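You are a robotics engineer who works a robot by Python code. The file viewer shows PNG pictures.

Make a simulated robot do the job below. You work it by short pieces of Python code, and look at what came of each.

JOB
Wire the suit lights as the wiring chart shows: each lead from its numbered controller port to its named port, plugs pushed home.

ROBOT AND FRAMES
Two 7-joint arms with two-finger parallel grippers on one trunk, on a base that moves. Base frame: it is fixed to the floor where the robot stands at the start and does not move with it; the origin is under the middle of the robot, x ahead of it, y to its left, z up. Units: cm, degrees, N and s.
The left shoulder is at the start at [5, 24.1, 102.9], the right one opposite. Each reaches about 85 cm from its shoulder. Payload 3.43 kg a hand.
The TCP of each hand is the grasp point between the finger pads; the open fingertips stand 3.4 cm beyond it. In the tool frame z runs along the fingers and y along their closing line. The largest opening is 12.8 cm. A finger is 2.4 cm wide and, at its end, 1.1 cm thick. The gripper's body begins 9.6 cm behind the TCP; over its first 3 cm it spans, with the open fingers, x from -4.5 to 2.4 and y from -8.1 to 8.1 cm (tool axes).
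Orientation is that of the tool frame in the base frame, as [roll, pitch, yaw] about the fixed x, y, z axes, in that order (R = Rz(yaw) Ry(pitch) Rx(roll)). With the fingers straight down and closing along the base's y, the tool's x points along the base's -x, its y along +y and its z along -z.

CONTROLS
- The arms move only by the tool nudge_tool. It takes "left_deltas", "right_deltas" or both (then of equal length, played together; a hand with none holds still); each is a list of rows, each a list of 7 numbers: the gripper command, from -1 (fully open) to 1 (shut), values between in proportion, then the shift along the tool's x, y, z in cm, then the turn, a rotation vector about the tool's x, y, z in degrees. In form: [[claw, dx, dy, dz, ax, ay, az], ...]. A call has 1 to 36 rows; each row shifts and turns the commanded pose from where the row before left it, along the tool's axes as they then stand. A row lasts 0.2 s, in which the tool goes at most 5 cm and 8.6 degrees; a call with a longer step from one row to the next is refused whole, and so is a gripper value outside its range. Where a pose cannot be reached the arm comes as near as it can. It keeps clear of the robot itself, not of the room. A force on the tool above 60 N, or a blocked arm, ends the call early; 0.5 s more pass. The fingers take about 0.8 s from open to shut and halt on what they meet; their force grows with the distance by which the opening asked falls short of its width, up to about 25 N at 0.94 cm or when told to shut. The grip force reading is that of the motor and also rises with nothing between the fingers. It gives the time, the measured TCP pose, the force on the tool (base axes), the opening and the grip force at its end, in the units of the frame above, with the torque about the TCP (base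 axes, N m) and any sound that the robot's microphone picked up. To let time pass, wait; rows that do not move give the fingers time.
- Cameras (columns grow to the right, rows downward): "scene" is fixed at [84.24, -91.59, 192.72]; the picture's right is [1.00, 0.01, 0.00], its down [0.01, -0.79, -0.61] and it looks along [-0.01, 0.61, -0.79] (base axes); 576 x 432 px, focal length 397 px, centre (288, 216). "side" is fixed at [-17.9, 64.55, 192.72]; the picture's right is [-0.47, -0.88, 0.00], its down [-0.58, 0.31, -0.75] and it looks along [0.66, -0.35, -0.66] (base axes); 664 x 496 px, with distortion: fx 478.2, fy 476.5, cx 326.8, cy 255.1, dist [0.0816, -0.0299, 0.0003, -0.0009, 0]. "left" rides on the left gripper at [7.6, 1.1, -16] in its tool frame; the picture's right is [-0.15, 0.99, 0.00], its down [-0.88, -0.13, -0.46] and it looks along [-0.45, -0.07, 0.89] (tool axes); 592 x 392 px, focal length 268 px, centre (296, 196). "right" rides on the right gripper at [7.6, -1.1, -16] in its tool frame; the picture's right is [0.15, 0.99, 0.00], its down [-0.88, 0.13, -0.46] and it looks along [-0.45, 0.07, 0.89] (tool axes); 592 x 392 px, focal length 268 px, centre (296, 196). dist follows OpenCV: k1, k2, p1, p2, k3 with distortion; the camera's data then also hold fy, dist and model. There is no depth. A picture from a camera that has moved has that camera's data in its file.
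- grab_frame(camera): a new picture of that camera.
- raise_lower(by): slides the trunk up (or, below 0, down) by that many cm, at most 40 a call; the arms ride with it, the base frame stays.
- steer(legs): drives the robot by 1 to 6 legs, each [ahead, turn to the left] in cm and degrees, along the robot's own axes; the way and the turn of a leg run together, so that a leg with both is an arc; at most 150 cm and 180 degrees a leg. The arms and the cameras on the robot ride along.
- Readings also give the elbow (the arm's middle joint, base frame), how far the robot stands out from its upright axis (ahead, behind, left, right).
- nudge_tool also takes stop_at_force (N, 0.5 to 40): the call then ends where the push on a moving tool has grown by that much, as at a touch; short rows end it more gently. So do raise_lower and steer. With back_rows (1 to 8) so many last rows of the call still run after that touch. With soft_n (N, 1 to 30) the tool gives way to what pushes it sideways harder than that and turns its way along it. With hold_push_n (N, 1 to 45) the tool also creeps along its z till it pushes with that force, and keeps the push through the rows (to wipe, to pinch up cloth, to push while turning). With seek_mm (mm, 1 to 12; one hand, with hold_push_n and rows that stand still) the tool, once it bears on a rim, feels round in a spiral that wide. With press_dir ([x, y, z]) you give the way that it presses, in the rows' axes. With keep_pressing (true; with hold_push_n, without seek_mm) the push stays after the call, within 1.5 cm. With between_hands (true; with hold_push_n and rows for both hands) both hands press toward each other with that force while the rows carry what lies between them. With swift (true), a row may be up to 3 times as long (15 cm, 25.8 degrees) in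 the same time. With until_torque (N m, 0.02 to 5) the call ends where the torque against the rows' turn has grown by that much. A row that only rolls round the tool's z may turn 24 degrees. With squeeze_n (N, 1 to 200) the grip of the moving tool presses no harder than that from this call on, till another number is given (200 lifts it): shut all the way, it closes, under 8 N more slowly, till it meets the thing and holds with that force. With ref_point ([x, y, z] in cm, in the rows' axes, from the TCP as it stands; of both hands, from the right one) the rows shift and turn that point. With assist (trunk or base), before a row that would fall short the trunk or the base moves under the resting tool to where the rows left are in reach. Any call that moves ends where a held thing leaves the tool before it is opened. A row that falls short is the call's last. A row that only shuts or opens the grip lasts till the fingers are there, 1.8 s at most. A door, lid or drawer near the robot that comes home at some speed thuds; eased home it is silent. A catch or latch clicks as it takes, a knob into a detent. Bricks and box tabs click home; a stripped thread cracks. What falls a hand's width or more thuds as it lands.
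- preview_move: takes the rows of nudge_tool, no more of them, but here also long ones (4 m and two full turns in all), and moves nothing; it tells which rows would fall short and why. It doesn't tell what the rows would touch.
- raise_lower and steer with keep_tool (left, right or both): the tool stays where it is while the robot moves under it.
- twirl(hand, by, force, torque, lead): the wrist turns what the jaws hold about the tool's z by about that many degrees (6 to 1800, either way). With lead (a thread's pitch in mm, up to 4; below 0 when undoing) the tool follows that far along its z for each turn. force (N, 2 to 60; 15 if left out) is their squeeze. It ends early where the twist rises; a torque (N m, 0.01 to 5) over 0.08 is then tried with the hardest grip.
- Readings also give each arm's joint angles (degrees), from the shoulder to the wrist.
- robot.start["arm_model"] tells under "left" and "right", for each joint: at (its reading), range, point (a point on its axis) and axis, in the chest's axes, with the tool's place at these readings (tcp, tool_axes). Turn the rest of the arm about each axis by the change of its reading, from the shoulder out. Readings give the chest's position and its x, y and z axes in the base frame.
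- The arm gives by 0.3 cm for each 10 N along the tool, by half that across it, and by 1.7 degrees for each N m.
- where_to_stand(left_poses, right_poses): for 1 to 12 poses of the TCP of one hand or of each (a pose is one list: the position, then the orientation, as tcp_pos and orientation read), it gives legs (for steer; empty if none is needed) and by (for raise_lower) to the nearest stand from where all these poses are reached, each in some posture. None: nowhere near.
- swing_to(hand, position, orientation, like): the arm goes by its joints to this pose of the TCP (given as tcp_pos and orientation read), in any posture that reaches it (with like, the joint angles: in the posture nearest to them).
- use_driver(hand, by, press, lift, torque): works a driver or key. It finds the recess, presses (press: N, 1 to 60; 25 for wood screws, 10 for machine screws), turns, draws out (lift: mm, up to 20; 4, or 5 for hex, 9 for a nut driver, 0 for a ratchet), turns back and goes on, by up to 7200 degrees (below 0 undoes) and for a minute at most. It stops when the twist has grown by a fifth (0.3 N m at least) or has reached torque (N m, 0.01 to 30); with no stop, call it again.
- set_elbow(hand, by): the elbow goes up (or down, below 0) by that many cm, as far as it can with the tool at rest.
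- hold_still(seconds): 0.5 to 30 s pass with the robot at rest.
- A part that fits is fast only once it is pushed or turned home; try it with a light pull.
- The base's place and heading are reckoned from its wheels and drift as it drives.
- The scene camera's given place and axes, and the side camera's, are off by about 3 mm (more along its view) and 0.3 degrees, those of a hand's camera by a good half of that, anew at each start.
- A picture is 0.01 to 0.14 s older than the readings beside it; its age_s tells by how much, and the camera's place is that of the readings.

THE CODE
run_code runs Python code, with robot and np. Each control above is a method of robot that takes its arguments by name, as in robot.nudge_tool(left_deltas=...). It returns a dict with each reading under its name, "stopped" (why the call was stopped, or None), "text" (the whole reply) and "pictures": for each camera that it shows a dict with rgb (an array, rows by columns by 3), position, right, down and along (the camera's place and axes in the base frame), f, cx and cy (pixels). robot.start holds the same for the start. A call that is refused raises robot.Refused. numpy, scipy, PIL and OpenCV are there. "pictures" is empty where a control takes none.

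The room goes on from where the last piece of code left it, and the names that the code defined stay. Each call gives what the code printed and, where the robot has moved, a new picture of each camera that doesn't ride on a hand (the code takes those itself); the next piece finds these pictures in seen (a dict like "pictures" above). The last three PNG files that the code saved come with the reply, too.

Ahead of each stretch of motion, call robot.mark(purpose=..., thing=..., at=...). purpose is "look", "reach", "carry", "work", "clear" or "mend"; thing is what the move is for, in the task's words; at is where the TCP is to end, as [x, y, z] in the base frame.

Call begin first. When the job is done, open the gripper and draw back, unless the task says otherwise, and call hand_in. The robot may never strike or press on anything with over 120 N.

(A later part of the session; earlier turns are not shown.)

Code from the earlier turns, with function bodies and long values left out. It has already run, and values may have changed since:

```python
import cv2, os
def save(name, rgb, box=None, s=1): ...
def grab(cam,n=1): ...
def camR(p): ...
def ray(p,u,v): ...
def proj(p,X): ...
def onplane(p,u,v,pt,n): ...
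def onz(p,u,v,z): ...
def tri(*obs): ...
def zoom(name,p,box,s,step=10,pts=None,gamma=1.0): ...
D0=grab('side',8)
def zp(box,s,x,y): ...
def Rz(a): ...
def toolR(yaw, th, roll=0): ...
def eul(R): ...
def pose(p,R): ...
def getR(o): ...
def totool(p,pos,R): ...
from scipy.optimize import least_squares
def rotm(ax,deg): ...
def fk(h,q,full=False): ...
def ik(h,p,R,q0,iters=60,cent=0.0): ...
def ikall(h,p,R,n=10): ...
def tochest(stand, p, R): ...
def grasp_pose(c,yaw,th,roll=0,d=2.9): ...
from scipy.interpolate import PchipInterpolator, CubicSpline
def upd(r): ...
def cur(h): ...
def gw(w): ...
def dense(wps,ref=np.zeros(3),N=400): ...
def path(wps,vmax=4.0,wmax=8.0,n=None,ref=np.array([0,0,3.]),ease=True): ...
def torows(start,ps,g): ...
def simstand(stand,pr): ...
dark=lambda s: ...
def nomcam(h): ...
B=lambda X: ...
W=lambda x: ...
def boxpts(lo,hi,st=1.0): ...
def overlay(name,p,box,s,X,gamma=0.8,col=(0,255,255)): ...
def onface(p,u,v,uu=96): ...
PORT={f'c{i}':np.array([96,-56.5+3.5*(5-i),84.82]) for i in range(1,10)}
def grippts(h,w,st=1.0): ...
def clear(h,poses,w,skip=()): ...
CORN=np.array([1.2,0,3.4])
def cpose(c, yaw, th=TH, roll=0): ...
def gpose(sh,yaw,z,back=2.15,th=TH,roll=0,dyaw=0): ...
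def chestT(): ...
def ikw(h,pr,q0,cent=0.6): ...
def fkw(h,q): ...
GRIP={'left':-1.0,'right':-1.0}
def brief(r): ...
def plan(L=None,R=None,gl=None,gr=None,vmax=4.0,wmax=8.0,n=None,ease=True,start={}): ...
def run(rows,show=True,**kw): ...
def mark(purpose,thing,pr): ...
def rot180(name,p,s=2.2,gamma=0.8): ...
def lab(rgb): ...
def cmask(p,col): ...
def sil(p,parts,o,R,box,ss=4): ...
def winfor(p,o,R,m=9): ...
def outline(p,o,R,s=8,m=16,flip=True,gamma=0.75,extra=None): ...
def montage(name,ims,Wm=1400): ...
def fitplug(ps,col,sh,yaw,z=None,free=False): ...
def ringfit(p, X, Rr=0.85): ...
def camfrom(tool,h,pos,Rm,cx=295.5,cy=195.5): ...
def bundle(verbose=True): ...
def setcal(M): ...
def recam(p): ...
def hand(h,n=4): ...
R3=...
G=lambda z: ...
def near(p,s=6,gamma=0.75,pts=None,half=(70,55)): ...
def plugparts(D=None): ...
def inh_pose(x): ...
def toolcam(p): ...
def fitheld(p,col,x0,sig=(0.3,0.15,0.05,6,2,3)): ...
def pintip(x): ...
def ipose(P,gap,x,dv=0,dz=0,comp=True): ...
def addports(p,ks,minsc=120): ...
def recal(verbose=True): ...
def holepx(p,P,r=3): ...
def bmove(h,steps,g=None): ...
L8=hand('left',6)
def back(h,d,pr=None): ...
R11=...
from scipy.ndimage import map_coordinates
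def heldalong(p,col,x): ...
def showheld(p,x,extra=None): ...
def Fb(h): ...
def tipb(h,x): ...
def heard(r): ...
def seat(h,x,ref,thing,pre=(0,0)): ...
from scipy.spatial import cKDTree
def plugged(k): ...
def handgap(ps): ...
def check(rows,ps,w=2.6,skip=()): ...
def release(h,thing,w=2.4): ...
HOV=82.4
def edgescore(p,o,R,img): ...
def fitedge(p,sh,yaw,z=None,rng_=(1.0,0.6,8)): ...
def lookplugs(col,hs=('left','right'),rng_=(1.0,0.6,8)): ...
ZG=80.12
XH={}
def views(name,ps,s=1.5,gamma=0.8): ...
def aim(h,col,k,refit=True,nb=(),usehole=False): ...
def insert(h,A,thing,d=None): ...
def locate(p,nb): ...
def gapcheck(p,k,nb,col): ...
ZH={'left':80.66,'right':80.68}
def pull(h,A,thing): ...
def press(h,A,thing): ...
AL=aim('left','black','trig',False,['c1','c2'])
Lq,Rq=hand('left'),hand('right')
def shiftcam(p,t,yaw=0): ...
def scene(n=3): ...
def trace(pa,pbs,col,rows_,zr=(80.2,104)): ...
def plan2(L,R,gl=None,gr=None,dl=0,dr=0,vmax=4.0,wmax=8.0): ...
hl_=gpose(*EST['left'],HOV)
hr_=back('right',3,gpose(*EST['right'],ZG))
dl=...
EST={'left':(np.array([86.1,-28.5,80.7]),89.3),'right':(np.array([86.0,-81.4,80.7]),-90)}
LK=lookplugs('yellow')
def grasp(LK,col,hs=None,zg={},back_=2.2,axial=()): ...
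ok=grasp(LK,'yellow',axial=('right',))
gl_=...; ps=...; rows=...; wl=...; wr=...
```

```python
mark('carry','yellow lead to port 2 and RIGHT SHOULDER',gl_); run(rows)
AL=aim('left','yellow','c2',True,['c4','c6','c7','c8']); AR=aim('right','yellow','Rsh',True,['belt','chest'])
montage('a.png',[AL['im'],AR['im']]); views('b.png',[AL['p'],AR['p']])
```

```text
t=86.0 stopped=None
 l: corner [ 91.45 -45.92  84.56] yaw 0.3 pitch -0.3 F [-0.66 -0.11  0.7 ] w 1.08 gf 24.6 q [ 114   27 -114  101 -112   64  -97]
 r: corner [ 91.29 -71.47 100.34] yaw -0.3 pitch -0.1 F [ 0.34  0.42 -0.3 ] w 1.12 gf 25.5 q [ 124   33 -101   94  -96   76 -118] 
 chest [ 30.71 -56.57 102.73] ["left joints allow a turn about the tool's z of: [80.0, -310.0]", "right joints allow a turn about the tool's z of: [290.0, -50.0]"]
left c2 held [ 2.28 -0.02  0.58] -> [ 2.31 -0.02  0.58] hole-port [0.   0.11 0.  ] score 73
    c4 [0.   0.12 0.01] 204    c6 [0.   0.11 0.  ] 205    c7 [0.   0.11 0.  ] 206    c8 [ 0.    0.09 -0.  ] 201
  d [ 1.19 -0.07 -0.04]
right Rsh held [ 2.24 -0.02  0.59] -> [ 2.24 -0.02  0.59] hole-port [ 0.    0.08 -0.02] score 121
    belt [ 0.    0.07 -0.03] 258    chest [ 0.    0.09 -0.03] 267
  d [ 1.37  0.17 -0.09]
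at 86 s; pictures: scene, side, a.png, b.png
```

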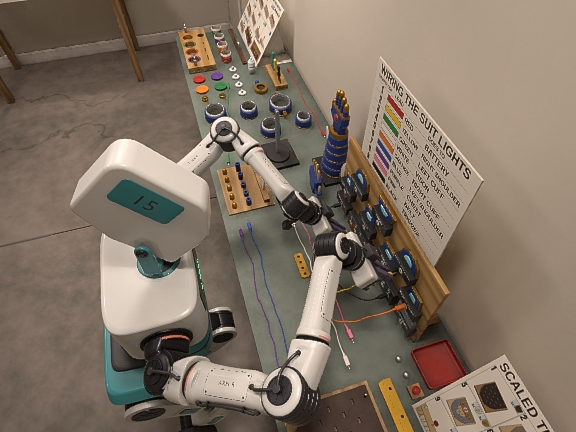

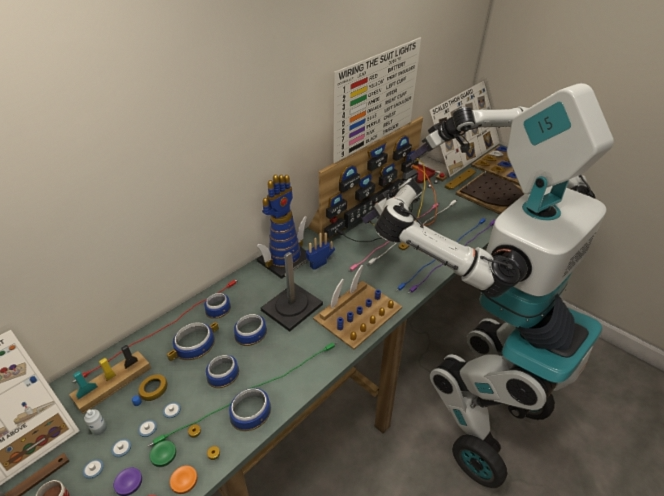

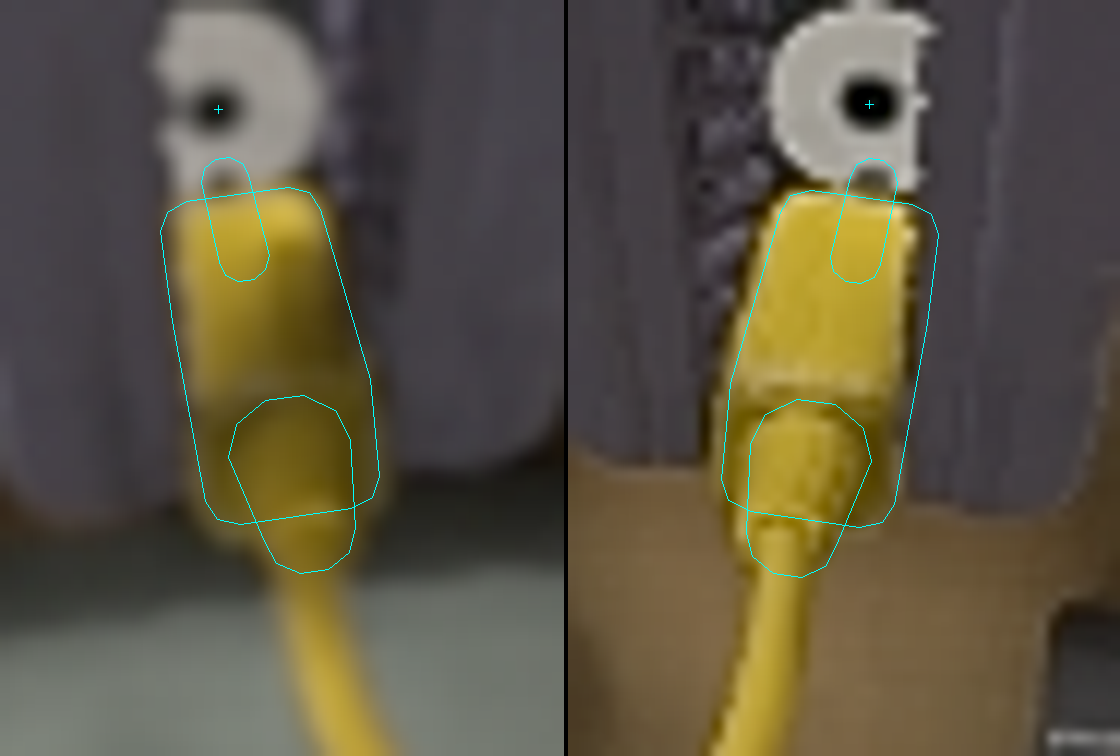

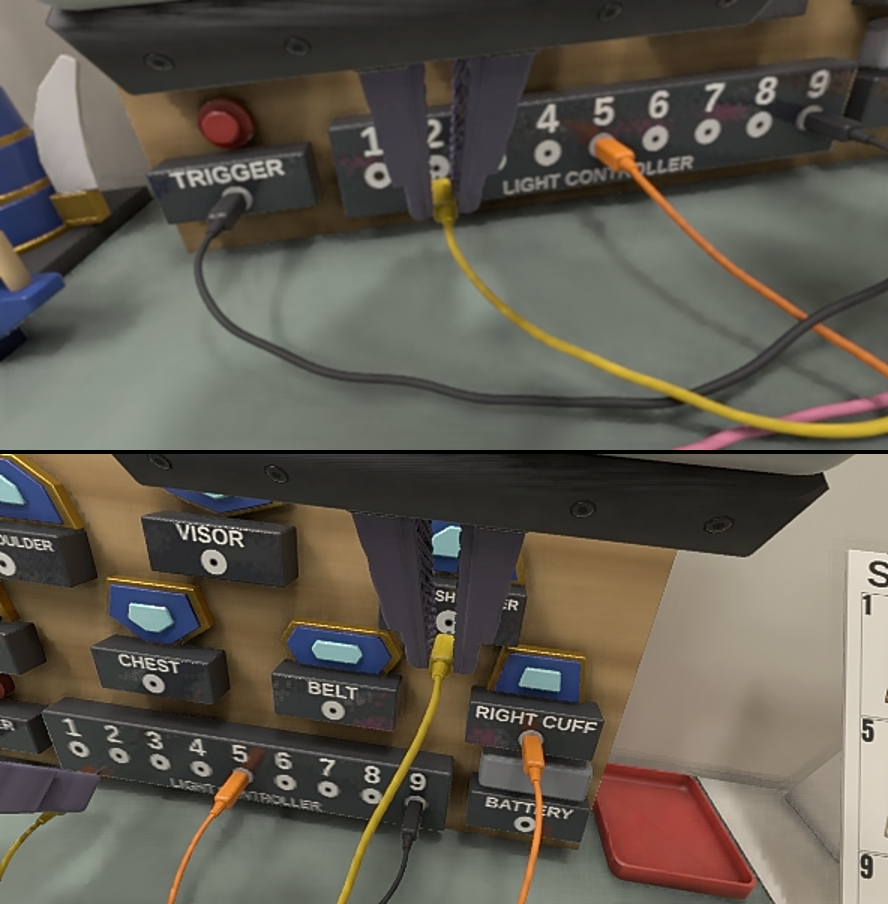

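```python
p=AR['p']; off=np.array([0,0.08,-0.03])
for k in ('visor','Lsh'):
    Y,uv,s=ringfit(p,PORT[k]); print(k,Y-off,s)
ims=[zoom(None,R11,(410,255,530,315),6,0,gamma=0.7).rotate(180),zoom(None,p,(230,180,350,240),6,0,gamma=0.7).rotate(180),zoom(None,p,(490,200,592,280),6,0,gamma=0.7).rotate(180),zoom(None,D0,(335,140,420,195),8,0,gamma=0.7)]
montage('a.png',ims,Wm=1500)
```

```text
visor [ 96.29 -56.62 102.77] 307.8667907714844
Lsh [ 96.33 -41.59 100.73] 239.0857696533203
at 86 s; pictures: a.png
```

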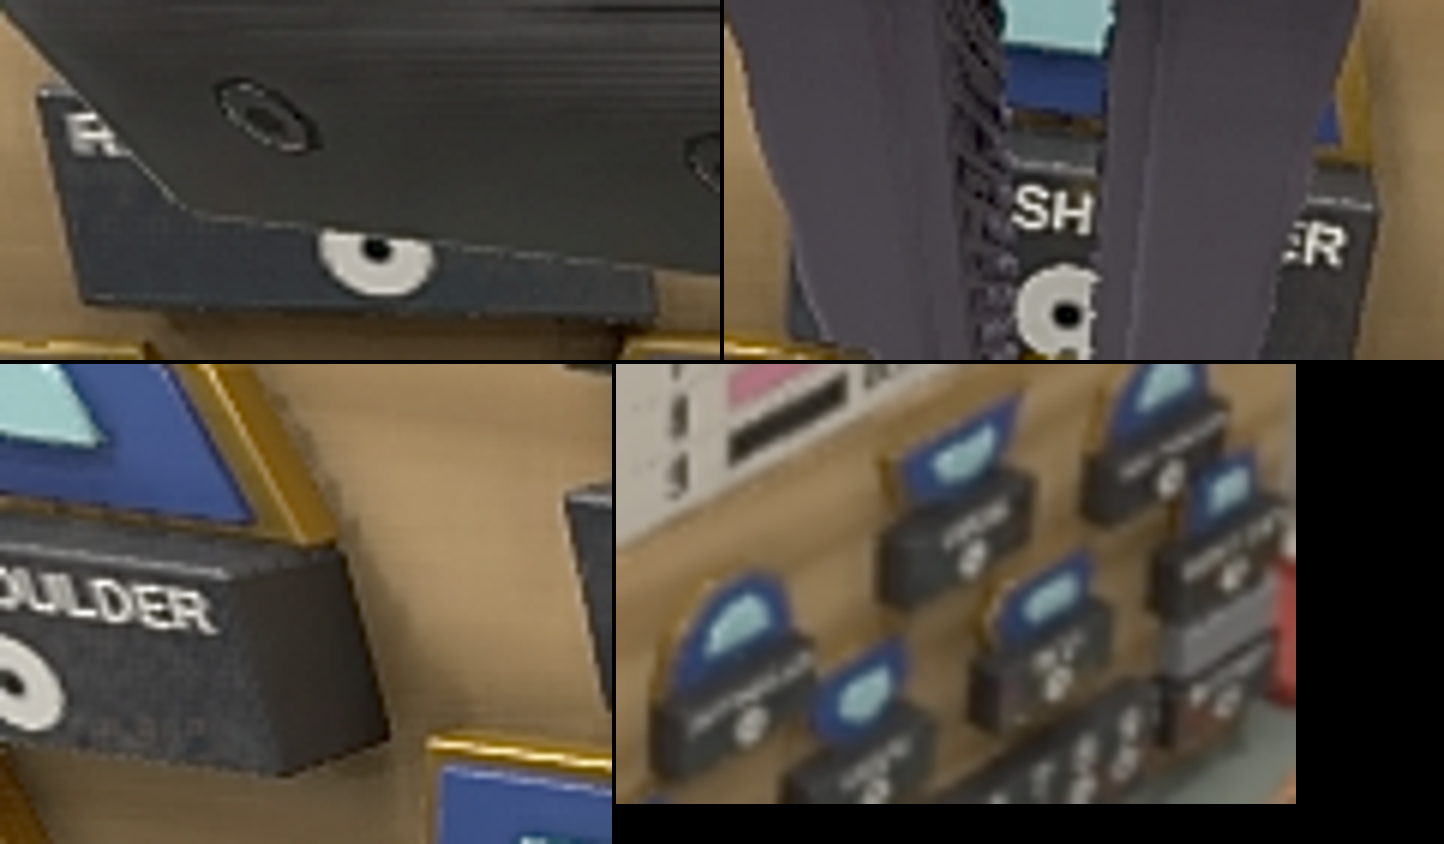

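```python
PORT['visor']=np.array([96.29,-56.62,102.76]); PORT['Lsh']=np.array([96.33,-41.61,100.75])
ok=insert('left',AL,'yellow plug into controller port 2',AL['d']+[0,0,0.02]); print(ok)
if ok:
    plugged('c2'); release('left','yellow plug in controller port 2')
    AR=aim('right','yellow','Rsh',True,['belt','chest','visor'])
    ok=insert('right',AR,'yellow plug into RIGHT SHOULDER port'); print(ok)
montage('a.png',[AL.get('im2',AL['im']),AR.get('im2',AR['im'])],Wm=1800)
Lq,Rq=hand('left'),hand('right'); views('b.png',[Lq,Rq])
```

```text
fed [ 0.36 -0.05 -0.03] [-3.48  0.25  1.3 ] None []
pressed [ 1.29 -0.09  0.04] [-16.02   2.72   3.1 ] None ['heard: snap'] 1.08
pulled [ 1.37 -0.08  0.04] [ 4.48  0.59 -1.1 ] []
True
right Rsh held [ 2.24 -0.02  0.59] -> [ 2.24 -0.02  0.59] hole-port [ 0.   -0.01 -0.11] score 118
    belt [ 0.   -0.02 -0.11] 257    chest [ 0.    0.01 -0.12] 259    visor [ 0.   -0.01 -0.09] 297
  d [ 1.44  0.16 -0.07]
fed [0.51 0.19 0.16] [-3.01  0.42 -0.6 ] None []
pressed [1.32 0.07 0.2 ] [-15.67  -1.17   0.2 ] None ['heard: snap'] 1.11
pulled [1.34 0.03 0.09] [ 3.8  -0.25 -0.2 ] []
True
at 96 s; pictures: scene, side, a.png, b.png
```

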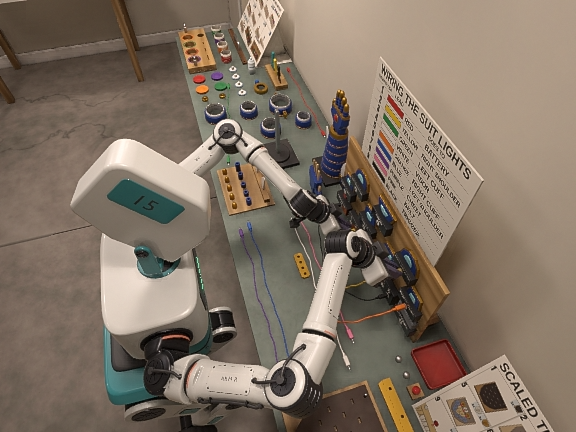

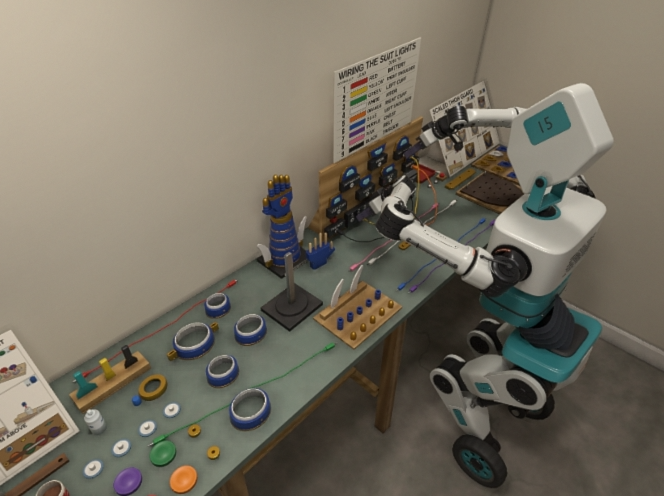

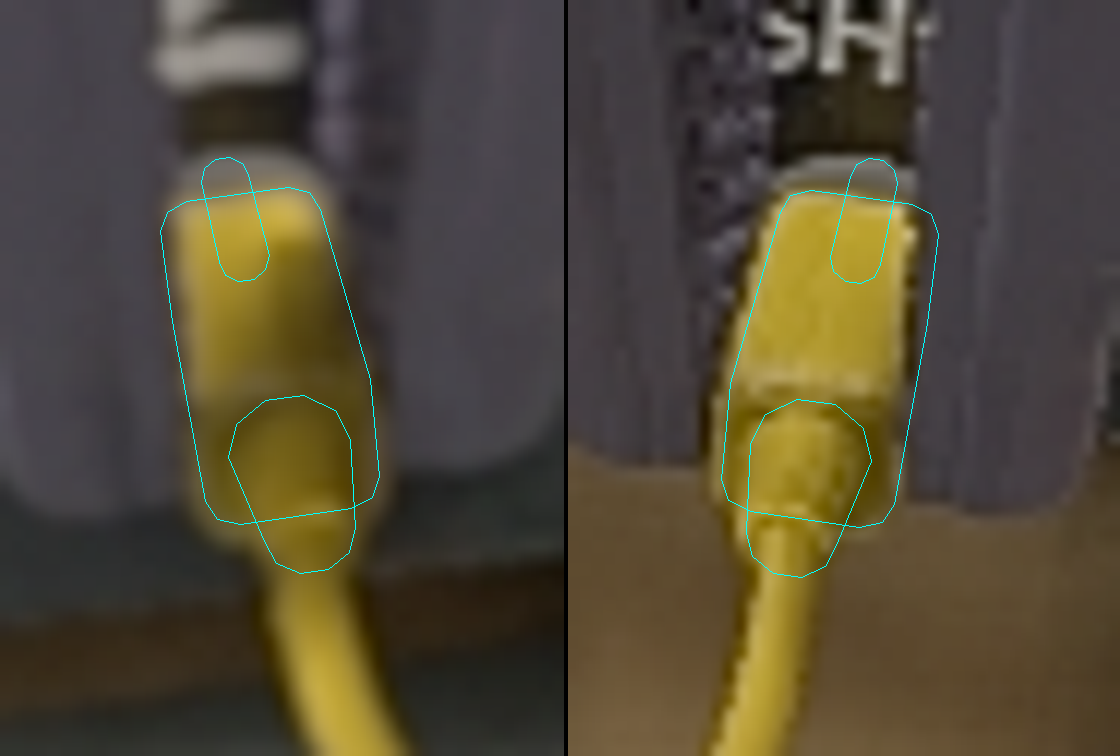

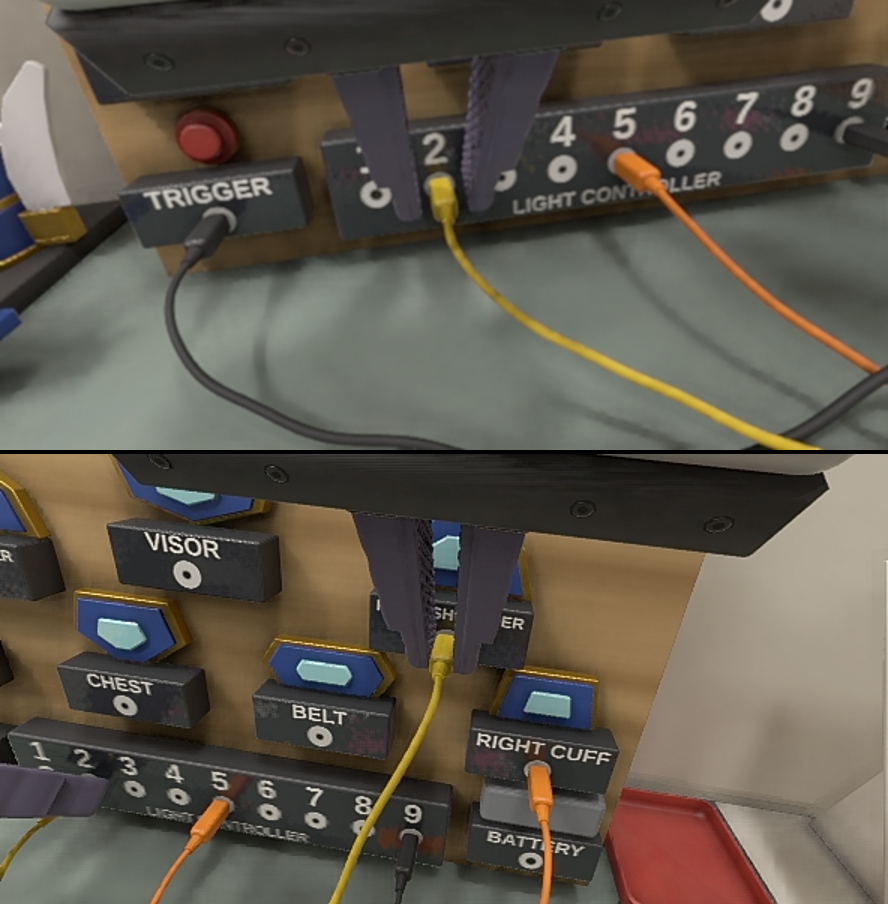

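```python
plugged('Rsh')
sd_=[('Lcuff',(231,813)),('Lsh',(334,601)),('visor',(557,434)),('Rsh',(754,356)),('chest',(459,672)),('belt',(640,558)),('Rcuff',(818,450)),('batt',(810,578)),('trig',(212,965)),('c1',(339,878)),('c9',(708,640))]
obsD=[(PORT[k],zp((310,110),8,*a)) for k,a in sd_]
o=least_squares(lambda x:np.r_[np.concatenate([proj(shiftcam(D0,x[:3],x[3]),W(X))[0]-uv for X,uv in obsD]),(x-[0.5,-0.5,-0.2,-0.5])*1.0],np.zeros(4)); SHD=o.x; print(SHD,np.abs(o.fun).max())
def side(n=3): return shiftcam(grab('side',n),SHD[:3],SHD[3])
from scipy.ndimage import distance_transform_edt
CAB={}
def fitcable(col,ka,kb,guess,pics,Lc=46.5):
    a=PORT[ka]-[3.6,0,0]; b=PORT[kb]-[3.6,0,0]; g=np.array(guess,float)
    def curve(x,n=47):
        P_=np.vstack([a,x.reshape(-1,3),b]); s=np.linspace(0,Lc,len(P_)); return CubicSpline(s,P_,bc_type=((1,[-1,0,0]),(1,[1,0,0])))(np.linspace(0,Lc,n))
    P0=np.vstack([a,g,b]); s=np.r_[0,np.cumsum(np.linalg.norm(np.diff(P0,axis=0),axis=1))]
    x=CubicSpline(s,P0,bc_type=((1,[-1,0,0]),(1,[1,0,0])))(np.linspace(0,s[-1],11))[1:-1].ravel()
    dts=[distance_transform_edt(cmask(p,col)<(0.35 if 'h' not in p else 0.5)) for p in pics]
    for sc in (2.0,0.8):
        def res(x):
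            C=curve(x); r=[]
            for p,dt in zip(pics,dts):
                Xw=W(C); dep=(Xw-p['position'])@np.array(p['along']); uv=proj(p,Xw); H_,W_=dt.shape
                ins=(dep>3)&(uv[:,0]>0)&(uv[:,0]<W_-1)&(uv[:,1]>0)&(uv[:,1]<(H_-1 if 'h' not in p else 255))
                d=map_coordinates(dt,[np.clip(uv[:,1],0,H_-1),np.clip(uv[:,0],0,W_-1)],order=1)*np.maximum(dep,3)/p['f']
                r.append(np.where(ins,d/np.sqrt(1+(d/sc)**2),0.3*sc))
            r.append((np.linalg.norm(np.diff(C,axis=0),axis=1)-Lc/46)*3); r.append(np.diff(C,2,axis=0).ravel()*1.5); r.append(np.minimum(C[:,2]-80.35,0)*3)
            return np.concatenate(r)
        x=least_squares(res,x,diff_step=1e-3,max_nfev=40).x
    CAB[col]=curve(x); return CAB[col]
def showcables(name,pics,cols):
    ims=[]
    for p in pics:
        X=W(np.vstack([CAB[c] for c in cols])); X=X[(X-p['position'])@np.array(p['along'])>3]
        if 'h' in p: ims.append(overlay(None,p,(0,0,592,300),1.2,X).rotate(180))
        elif 'dist' in p: ims.append(overlay(None,p,(310,130,480,290),4,X))
        else: ims.append(overlay(None,p,(270,180,440,370),4,X))
    montage(name,ims,Wm=1450)
S4=scene(); D4=side()
fitcable('yellow','c2','Rsh',[[86,-49,83],[80,-56,82],[79,-63,87],[85,-69,97]],[S4,D4,Lq,Rq])
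fitcable('orange','c5','Rcuff',[[85,-59,82.5],[77,-65,80.5],[77,-72,83],[83,-76.2,88],[88,-77.6,91]],[S4,D4,Lq,Rq])
print(CAB['yellow'][::4]); print(CAB['orange'][::4])
showcables('a.png',[S4,D4,Lq,Rq],['yellow','orange'])
```

```text
[ 0.63 -0.4  -0.06 -0.64] 0.20432378316422728
[[ 92.72 -46.11  85.06]
 [ 88.53 -46.91  84.89]
 [ 84.73 -48.86  85.36]
 [ 81.08 -51.05  86.06]
 [ 77.56 -53.41  86.88]
 [ 75.37 -56.53  88.4 ]
 [ 75.67 -60.09  90.48]
 [ 78.   -63.16  92.36]
 [ 80.95 -65.87  94.04]
 [ 84.05 -68.4   95.85]
 [ 87.37 -70.1   97.89]
 [ 90.77 -71.36 100.24]]
[[ 92.69 -56.62  85.06]
 [ 89.19 -57.58  83.43]
 [ 86.75 -60.2   81.26]
 [ 84.95 -63.87  80.43]
 [ 83.49 -67.89  80.34]
 [ 82.17 -71.76  81.19]
 [ 80.87 -74.46  83.84]
 [ 79.79 -75.73  87.6 ]
 [ 79.85 -77.46  91.18]
 [ 82.78 -78.69  93.42]
 [ 86.72 -78.44  93.3 ]
 [ 90.64 -78.12  92.79]]
at 96 s; pictures: a.png
```

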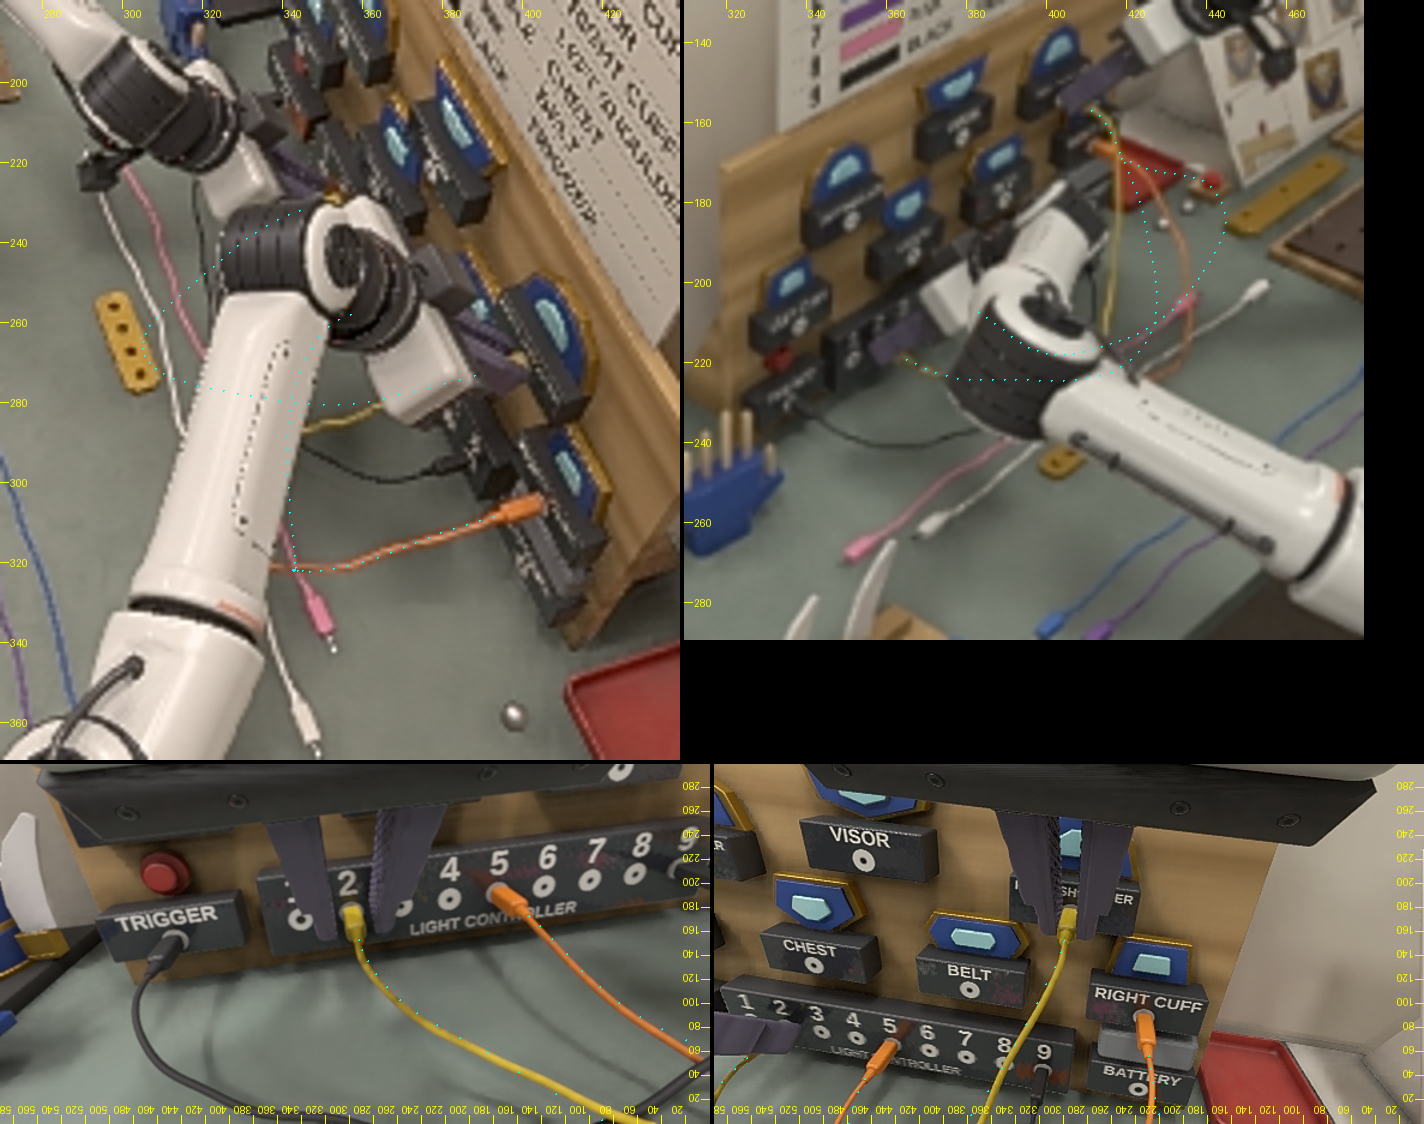

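```python
def cross(pa,pix,pb,col):
    out=[]; m=cv2.GaussianBlur(cmask(pb,col),(0,0),1.0)
    for u,v in pix:
        o,d=ray(pa,u,v); X=o+np.outer(np.arange(3,220,0.05),d); Xb=B(X); k=(Xb[:,2]>80.2)&(Xb[:,2]<104)&(Xb[:,0]<94)&(Xb[:,0]>65)&((X-pb['position'])@np.array(pb['along'])>3)
        uv=proj(pb,X[k]); sc=map_coordinates(m,[uv[:,1],uv[:,0]],order=1); print((u,v),Xb[k][np.argmax(sc)],round(float(sc.max()),2))
print('yellow'); cross(D4,[(414.8,168),(416.3,178),(416.5,190),(415.8,202),(415,211)],Rq,'yellow')
print('orange'); cross(D4,[(428,180),(433,190),(435,200),(434,212),(430,220),(424,224)],LK['right'][2],'orange')
zoom('a.png',D4,(390,150,460,240),11,10,gamma=0.8)
print(fitedge(LK['right'][2],[82.3,-78.3],-89),fitedge(LK['left'][2],[81.3,-25.6],90),fitedge(LK['right'][2],[78.3,-85],-89),fitedge(LK['left'][2],[78.9,-32.3],89))
```

```text
yellow
(414.8, 168) [ 89.86 -70.59  97.61] 0.98
(416.3, 178) [ 87.69 -69.18  94.77] 0.98
(416.5, 190) [ 75.27 -50.35 104.  ] 0.0
(415.8, 202) [ 73.57 -48.26 101.04] 0.0
(415, 211) [ 72.47 -46.79  98.67] 0.0
orange
(428, 180) [ 87.84 -78.2   89.7 ] 0.0
(433, 190) [ 84.75 -77.99  86.5 ] 0.32
(435, 200) [ 80.93 -74.08  85.46] 0.96
(434, 212) [ 78.5  -70.59  82.74] 0.98
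(430, 220) [ 74.25 -60.97  86.3 ] 0.0
(424, 224) [ 75.83 -59.93  84.18] 0.0
(array([ 82.17, -78.48,  80.68]), np.float64(-89.85806655797313), np.float64(10.130796120305712)) (array([ 81.3 , -25.22,  80.66]), np.float64(91.29067663595549), np.float64(9.105502951517114)) (array([ 78.22, -85.31,  80.68]), np.float64(-91.36747726411966), np.float64(11.41200338981464)) (array([ 78.81, -32.07,  80.66]), np.float64(89.38410727913751), np.float64(6.114791303241179))
at 96 s; pictures: a.png
```

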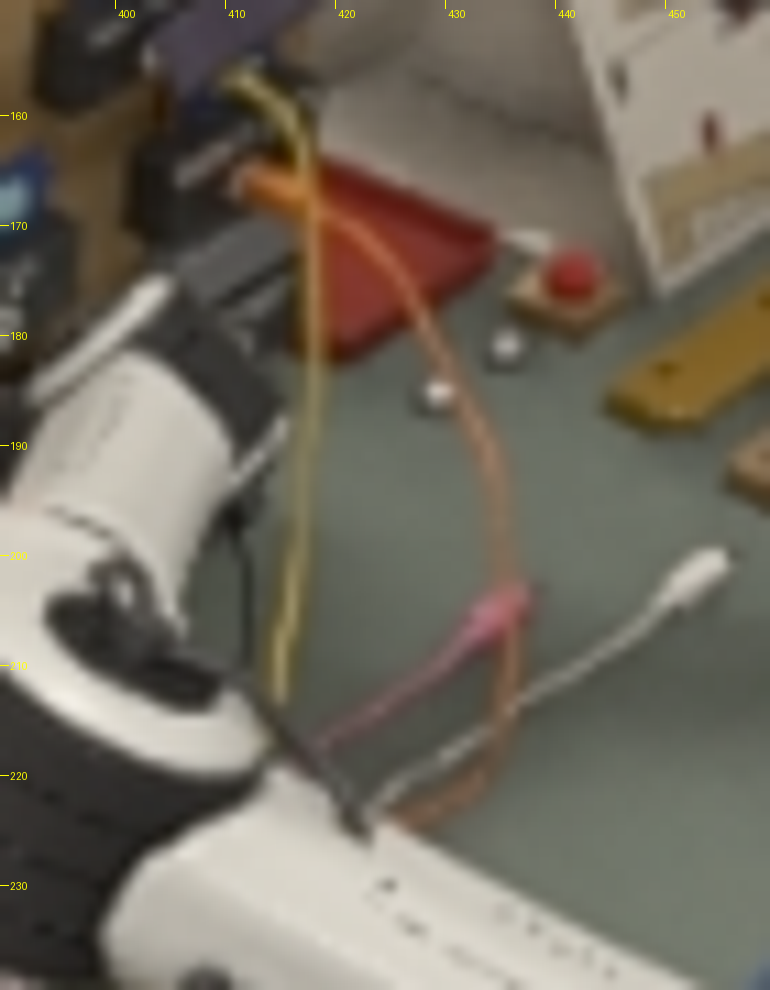

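```python
CAB={'yellow':np.array([[92.6,-71.6,100.7],[91.2,-71.2,99.4],[89.9,-70.6,97.6],[87.7,-69.2,94.8],[85.5,-67.5,91],[83.5,-65,87],[82,-62,84],[81,-57,82]]),
     'orange':np.array([[92.6,-78.1,92.7],[90.4,-78.1,92.1],[86,-76.9,89.9],[83,-76.2,87.9],[80.9,-74.1,85.5],[78.5,-70.6,82.7],[77.5,-66,81]])}
def cabclear(h,poses,w=2.6):
    G=np.vstack(grippts(h,w,0.7)); out={}
    for c,P_ in CAB.items():
        t=np.linspace(0,len(P_)-1,60); C=np.stack([np.interp(t,np.arange(len(P_)),P_[:,i]) for i in range(3)],1); T_=cKDTree(W(C))
        out[c]=[round(float(T_.query(G@R.T+p)[0].min()),1) for p,R in poses]
    return out
release('right','yellow plug in RIGHT SHOULDER port')
EST={'left':(np.array([81.3,-25.3,80.7]),91),'right':(np.array([82.2,-78.4,80.7]),-89.8)}
hl_=gpose(*EST['left'],HOV); hr_=back('right',3.4,gpose(*EST['right'],ZG))
wl=[back('left',4),cpose([86,-35,89],22),cpose([82.3,-28,86],58),hl_]
wr=[back('right',4),cpose([81,-73,100],-22),cpose([76,-72.5,91],-62),cpose([80,-72,86],-84),hr_]
for dl in (0,2,4,6,8):
    rows,ps=plan2(wl,wr,gw(2.6),gw(2.6),dl=dl); print(dl,handgap(ps))
    if handgap(ps)[0]>2.8: break
okk=check(rows,ps,skip=('plug_c2','plug_Rsh')); print(cabclear('right',ps['right']))
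```

```text
0 (np.float64(2.6), 12)
2 (np.float64(2.2), 12)
4 (np.float64(3.6), 16)
left 19 rows; clear ((0.61, 'ctl', 3), 82.4)
right 19 rows; clear ((1.43, 'Rsh', 0), 82.72)
hand gap (np.float64(3.6), 16)
every row is in reach
{'yellow': [1.4, 3.3, 4.8, 6.3, 7.5, 7.9, 8.1, 8.5, 8.5, 8.3, 7.0, 4.9, 2.5, 0.8, 0.2, 0.2, 0.2, 0.2, 0.2], 'orange': [9.7, 11.4, 11.6, 11.8, 11.8, 11.4, 10.7, 9.7, 8.4, 6.9, 5.3, 3.5, 1.7, 0.2, 0.3, 0.3, 0.3, 0.3, 0.3]}
at 97 s; pictures: scene, side
```

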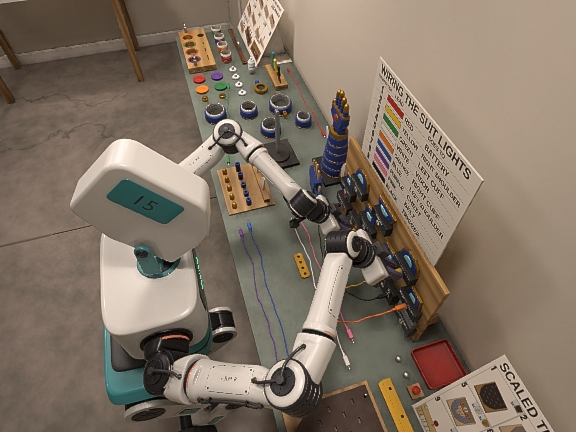

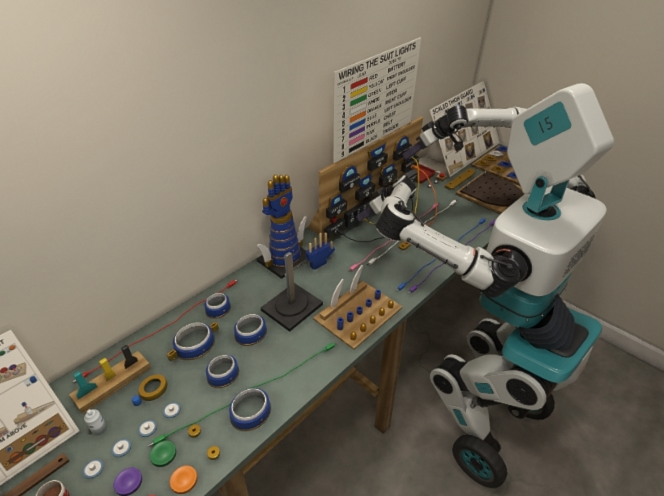

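```python
hr_=cpose([82.3,-74.8,82.0],-89.8)
wr=[back('right',4),cpose([81,-72,100],-22),cpose([76.5,-70,91],-62),cpose([80.5,-68.8,85.5],-85),cpose([82.4,-70.5,82.2],-90),hr_]
for dl in (4,5,6,7,8,10):
    rows,ps=plan2(wl,wr,gw(2.6),gw(2.3),dl=dl); print(dl,handgap(ps))
    if handgap(ps)[0]>2.8: break
okk=check(rows,ps,skip=('plug_c2','plug_Rsh')); print(cabclear('right',ps['right']))
if okk and handgap(ps)[0]>2.8:
    mark('reach','pink lead, both plugs',hr_); run(rows)
    LK=lookplugs('pink'); views('b.png',[LK['left'][2],LK['right'][2]])
```

```text
4 (np.float64(2.0), 11)
5 (np.float64(2.9), 11)
left 20 rows; clear ((0.61, 'ctl', 4), 82.4)
right 20 rows; clear ((1.44, 'Rsh', 0), 82.0)
hand gap (np.float64(2.9), 11)
every row is in reach
{'yellow': [1.4, 3.3, 5.0, 6.5, 7.4, 7.6, 7.6, 7.5, 7.3, 6.7, 5.6, 3.4, 0.7, 0.4, 0.5, 0.1, 0.1, 0.1, 0.1, 0.1], 'orange': [9.8, 11.5, 11.8, 12.0, 12.0, 11.6, 11.0, 10.3, 9.1, 7.7, 6.3, 4.9, 3.1, 0.4, 0.4, 0.2, 0.2, 0.2, 0.2, 0.2]}
t=101.3 stopped=None
 l: corner [ 81.31 -27.47  82.4 ] yaw 90.8 pitch 0.1 F [-0.32  0.31  0.1 ] w 2.58 gf 0.1 q [ 112   23 -121   86  -90  104  -35]
 r: corner [ 82.48 -74.83  82.08] yaw -89.9 pitch 0.1 F [ 0.97 -0.93  0.4 ] w 2.3 gf 0.0 q [ 112    2 -125   71  -78  102  -33] 
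 chest [ 30.63 -56.57 102.66] ["left joints allow a turn about the tool's z of: [130.0, -200.0]", "right joints allow a turn about the tool's z of: [210.0, -140.0]"]
left prior (array([ 81.3, -25.3,  80.7]), 91) fit [ 81.19 -25.37  80.66] 91.8 score 8.8 edge 0.08
right prior (array([ 82.2, -78.4,  80.7]), -89.8) fit [ 82.15 -78.45  80.68] -89.9 score 9.6 edge 0.03
at 101 s; pictures: scene, side, a.png, b.png
```

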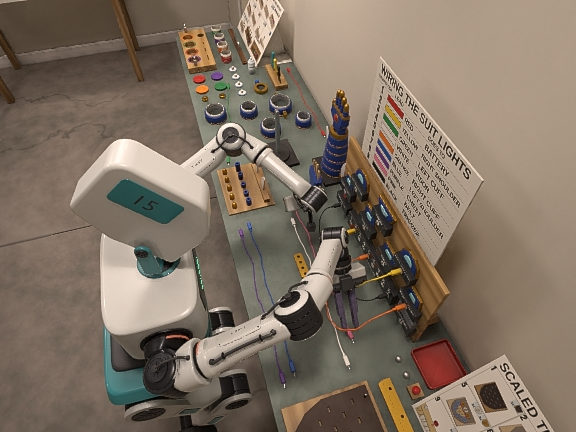

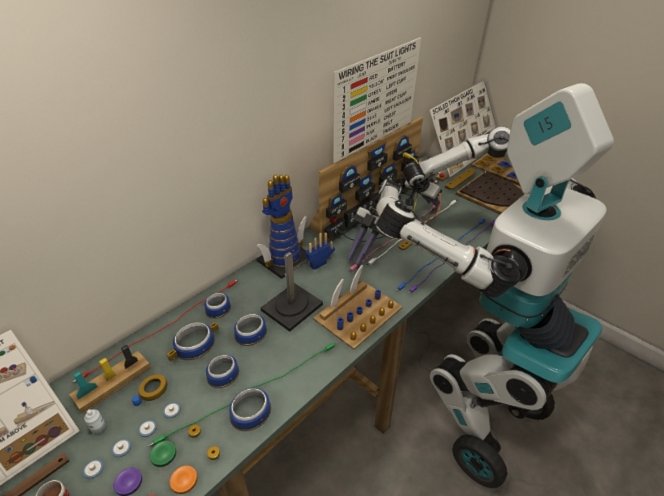

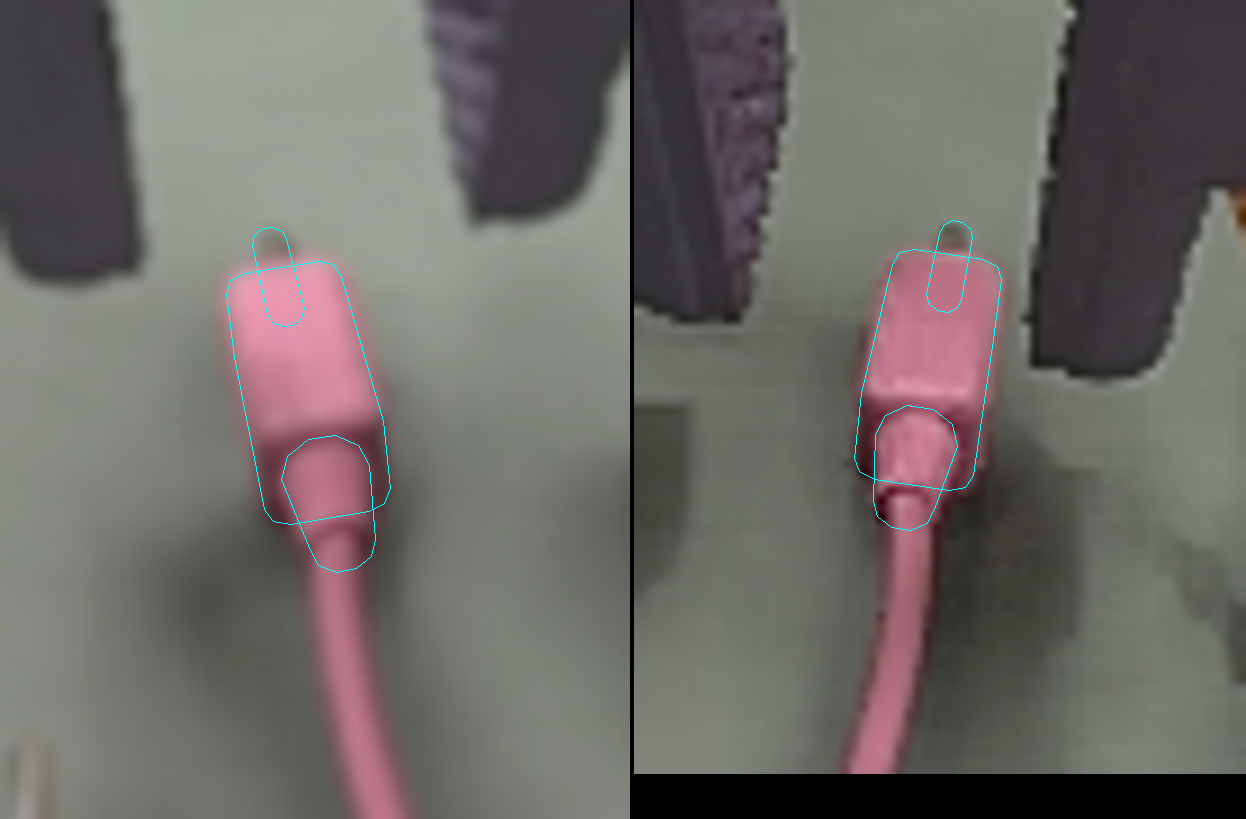

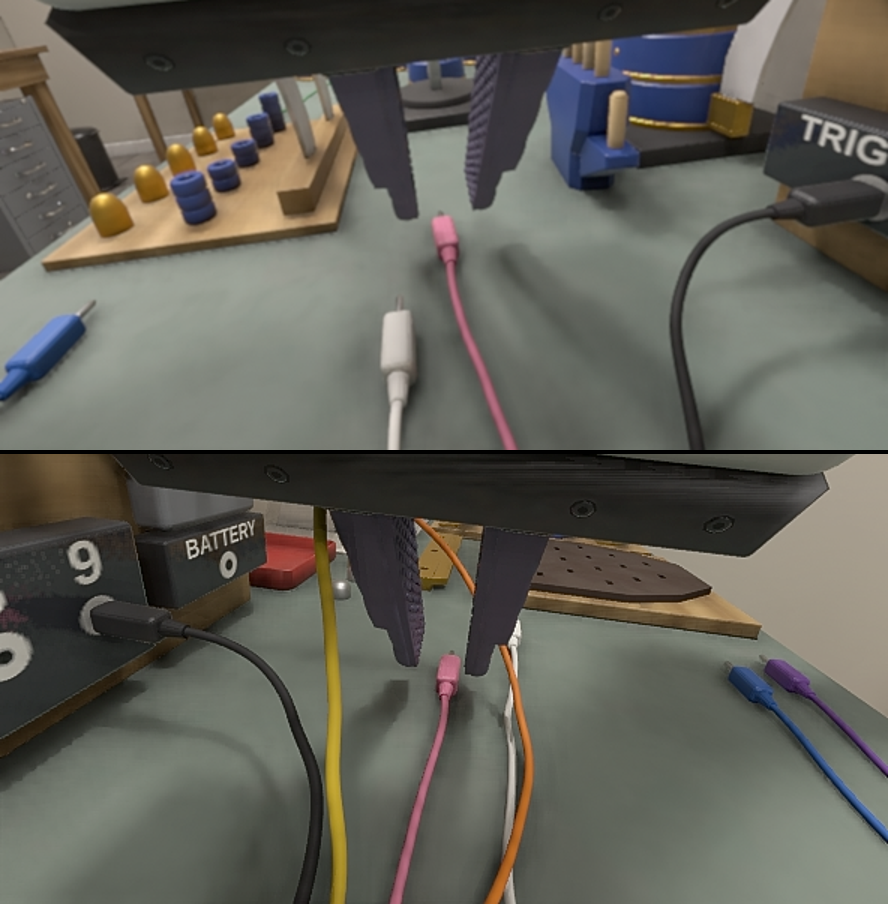

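```python
ok=grasp(LK,'pink',axial=('right',))
if ok:
    gr_=ipose(PORT['c8'],1.3,XH['right'])
    wl=[cpose([80.5,-28,83.5],68),cpose([78,-31,87],42),cpose([78,-37,90],18)]
    wr=[cpose([82.2,-74.5,81.9],-90),cpose([82,-70.5,84],-85),cpose([77,-68,89.5],-50),cpose([79,-62.5,89],-8),cpose([87.5,-62.3,87],0),cpose([90,-65.5,85.2],0),gr_]
    for dr in (0,1,2,3,4):
        rows,ps=plan2(wl,wr,dr=dr,vmax=3); print(dr,handgap(ps))
        if handgap(ps)[0]>2.8: break
    print([round(float(np.linalg.norm((a[0]+a[1]@CORN)-(b[0]+b[1]@CORN))),1) for a,b in zip(ps['left'],ps['right'])])
    okk=check(rows,ps,1.1); print(cabclear('right',ps['right'],1.1))
```

```text
t=103.8 stopped=None
 l: corner [ 81.44 -27.51  80.07] yaw 91.9 pitch 0.2 F [0.42 1.02 0.6 ] w 1.1 gf 25.1 q [ 110   23 -122   86  -90  103  -32]
 r: corner [ 82.13 -76.13  80.01] yaw -89.9 pitch 0.1 F [-0.67  0.21  0.1 ] w 1.11 gf 25.4 q [ 111    4 -126   74  -79  100  -32] 
 chest [ 30.63 -56.57 102.66] ["left joints allow a turn about the tool's z of: [140.0, -200.0]", "right joints allow a turn about the tool's z of: [210.0, -140.0]"]
left [ 2.25 -0.02  0.6   0.    0.    0.  ] misfit 0.09
right [ 2.2  -0.02  0.58  0.    0.    0.  ] misfit -0.0
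0 (np.float64(1.2), 2)
1 (np.float64(1.8), 3)
2 (np.float64(4.5), 3)
[48.6, 48.6, 47.7, 45.6, 42.4, 40.2, 38.4, 36.5, 34.2, 31.7, 29.6, 28.3, 27.0, 26.0, 25.5, 25.7, 26.3, 27.3, 30.0, 32.3, 33.4]
left 21 rows; clear ((5.37, 'tray', 3), 80.53)
right 21 rows; clear ((1.32, 'plug_c9', 20), 80.01)
hand gap (np.float64(4.5), 3)
every row is in reach
{'yellow': [0.4, 0.4, 0.7, 0.6, 0.4, 1.1, 3.0, 4.7, 5.8, 5.7, 5.4, 5.3, 5.4, 5.2, 4.3, 2.3, 1.7, 1.8, 0.3, 0.3, 0.1], 'orange': [0.2, 0.2, 0.2, 0.4, 0.6, 2.4, 4.0, 5.7, 6.9, 7.4, 7.7, 7.9, 8.0, 8.2, 8.2, 8.7, 10.0, 11.0, 9.1, 7.0, 6.0]}
at 104 s; pictures: scene, side, a.png
```

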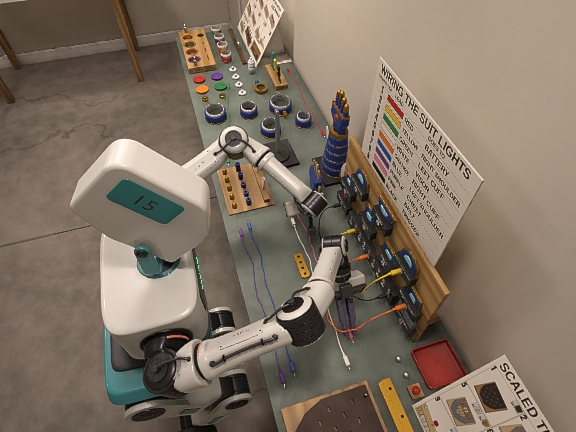

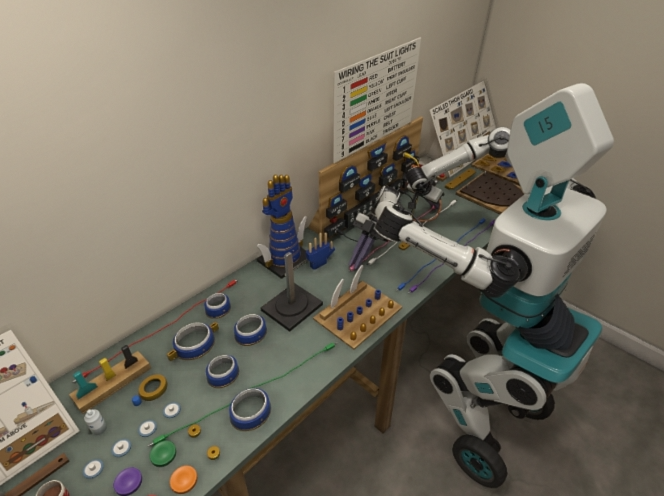

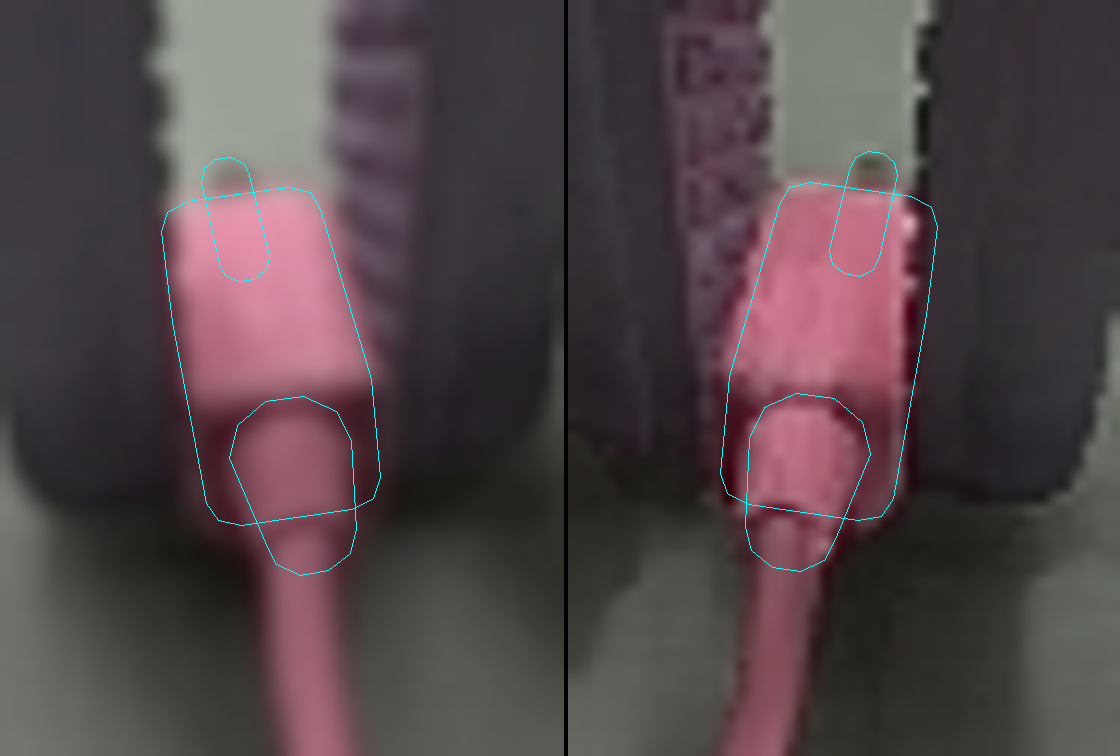

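```python
wl[0]=cpose([80.6,-29.3,83.5],66)
rows,ps=plan2(wl,wr,dr=2,vmax=3)
print([round(float(np.linalg.norm((a[0]+a[1]@CORN)-(b[0]+b[1]@CORN))),1) for a,b in zip(ps['left'],ps['right'])])
if check(rows,ps,1.1) and handgap(ps)[0]>2.8:
    mark('carry','pink lead to controller port 8',gr_); run(rows)
    AR=aim('right','pink','c8',True,['c3','c4','c6','batt'])
    montage('a.png',[AR['im']]); views('b.png',[hand('left'),AR['p']])
```

```text
[48.4, 48.0, 46.8, 44.4, 41.3, 39.6, 38.3, 36.7, 34.4, 31.8, 29.6, 28.3, 27.0, 26.0, 25.5, 25.7, 26.3, 27.3, 30.0, 32.3, 33.4]
left 21 rows; clear ((5.57, 'tray', 0), 80.46)
right 21 rows; clear ((1.32, 'plug_c9', 20), 80.01)
hand gap (np.float64(3.5), 3)
every row is in reach
t=108.3 stopped=None
 l: corner [ 78.   -36.95  90.  ] yaw 18.1 pitch -0.1 F [-0.44 -0.07 -0.9 ] w 1.09 gf 25.3 q [ 130   41 -113  130 -104   84  -75]
 r: corner [ 91.47 -67.15  84.56] yaw -0.1 pitch 0.2 F [ 0.35 -0.22  0.1 ] w 1.11 gf 25.2 q [ 117   26 -118  101 -111   60  -96] 
 chest [ 30.7  -56.49 102.75] ["left joints allow a turn about the tool's z of: [100.0, -250.0]", "right joints allow a turn about the tool's z of: [310.0, -80.0]"]
right c8 held [ 2.2  -0.02  0.58] -> [ 2.21 -0.02  0.58] hole-port [ 0.    0.13 -0.02] score 105
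    c3 [ 0.    0.13 -0.01] 228    c4 [ 0.    0.11 -0.01] 237    c6 [ 0.    0.1  -0.02] 230    batt [ 0.    0.08 -0.02] 231
  d [ 1.2   0.17 -0.14]
at 108 s; pictures: scene, side, a.png, b.png
```

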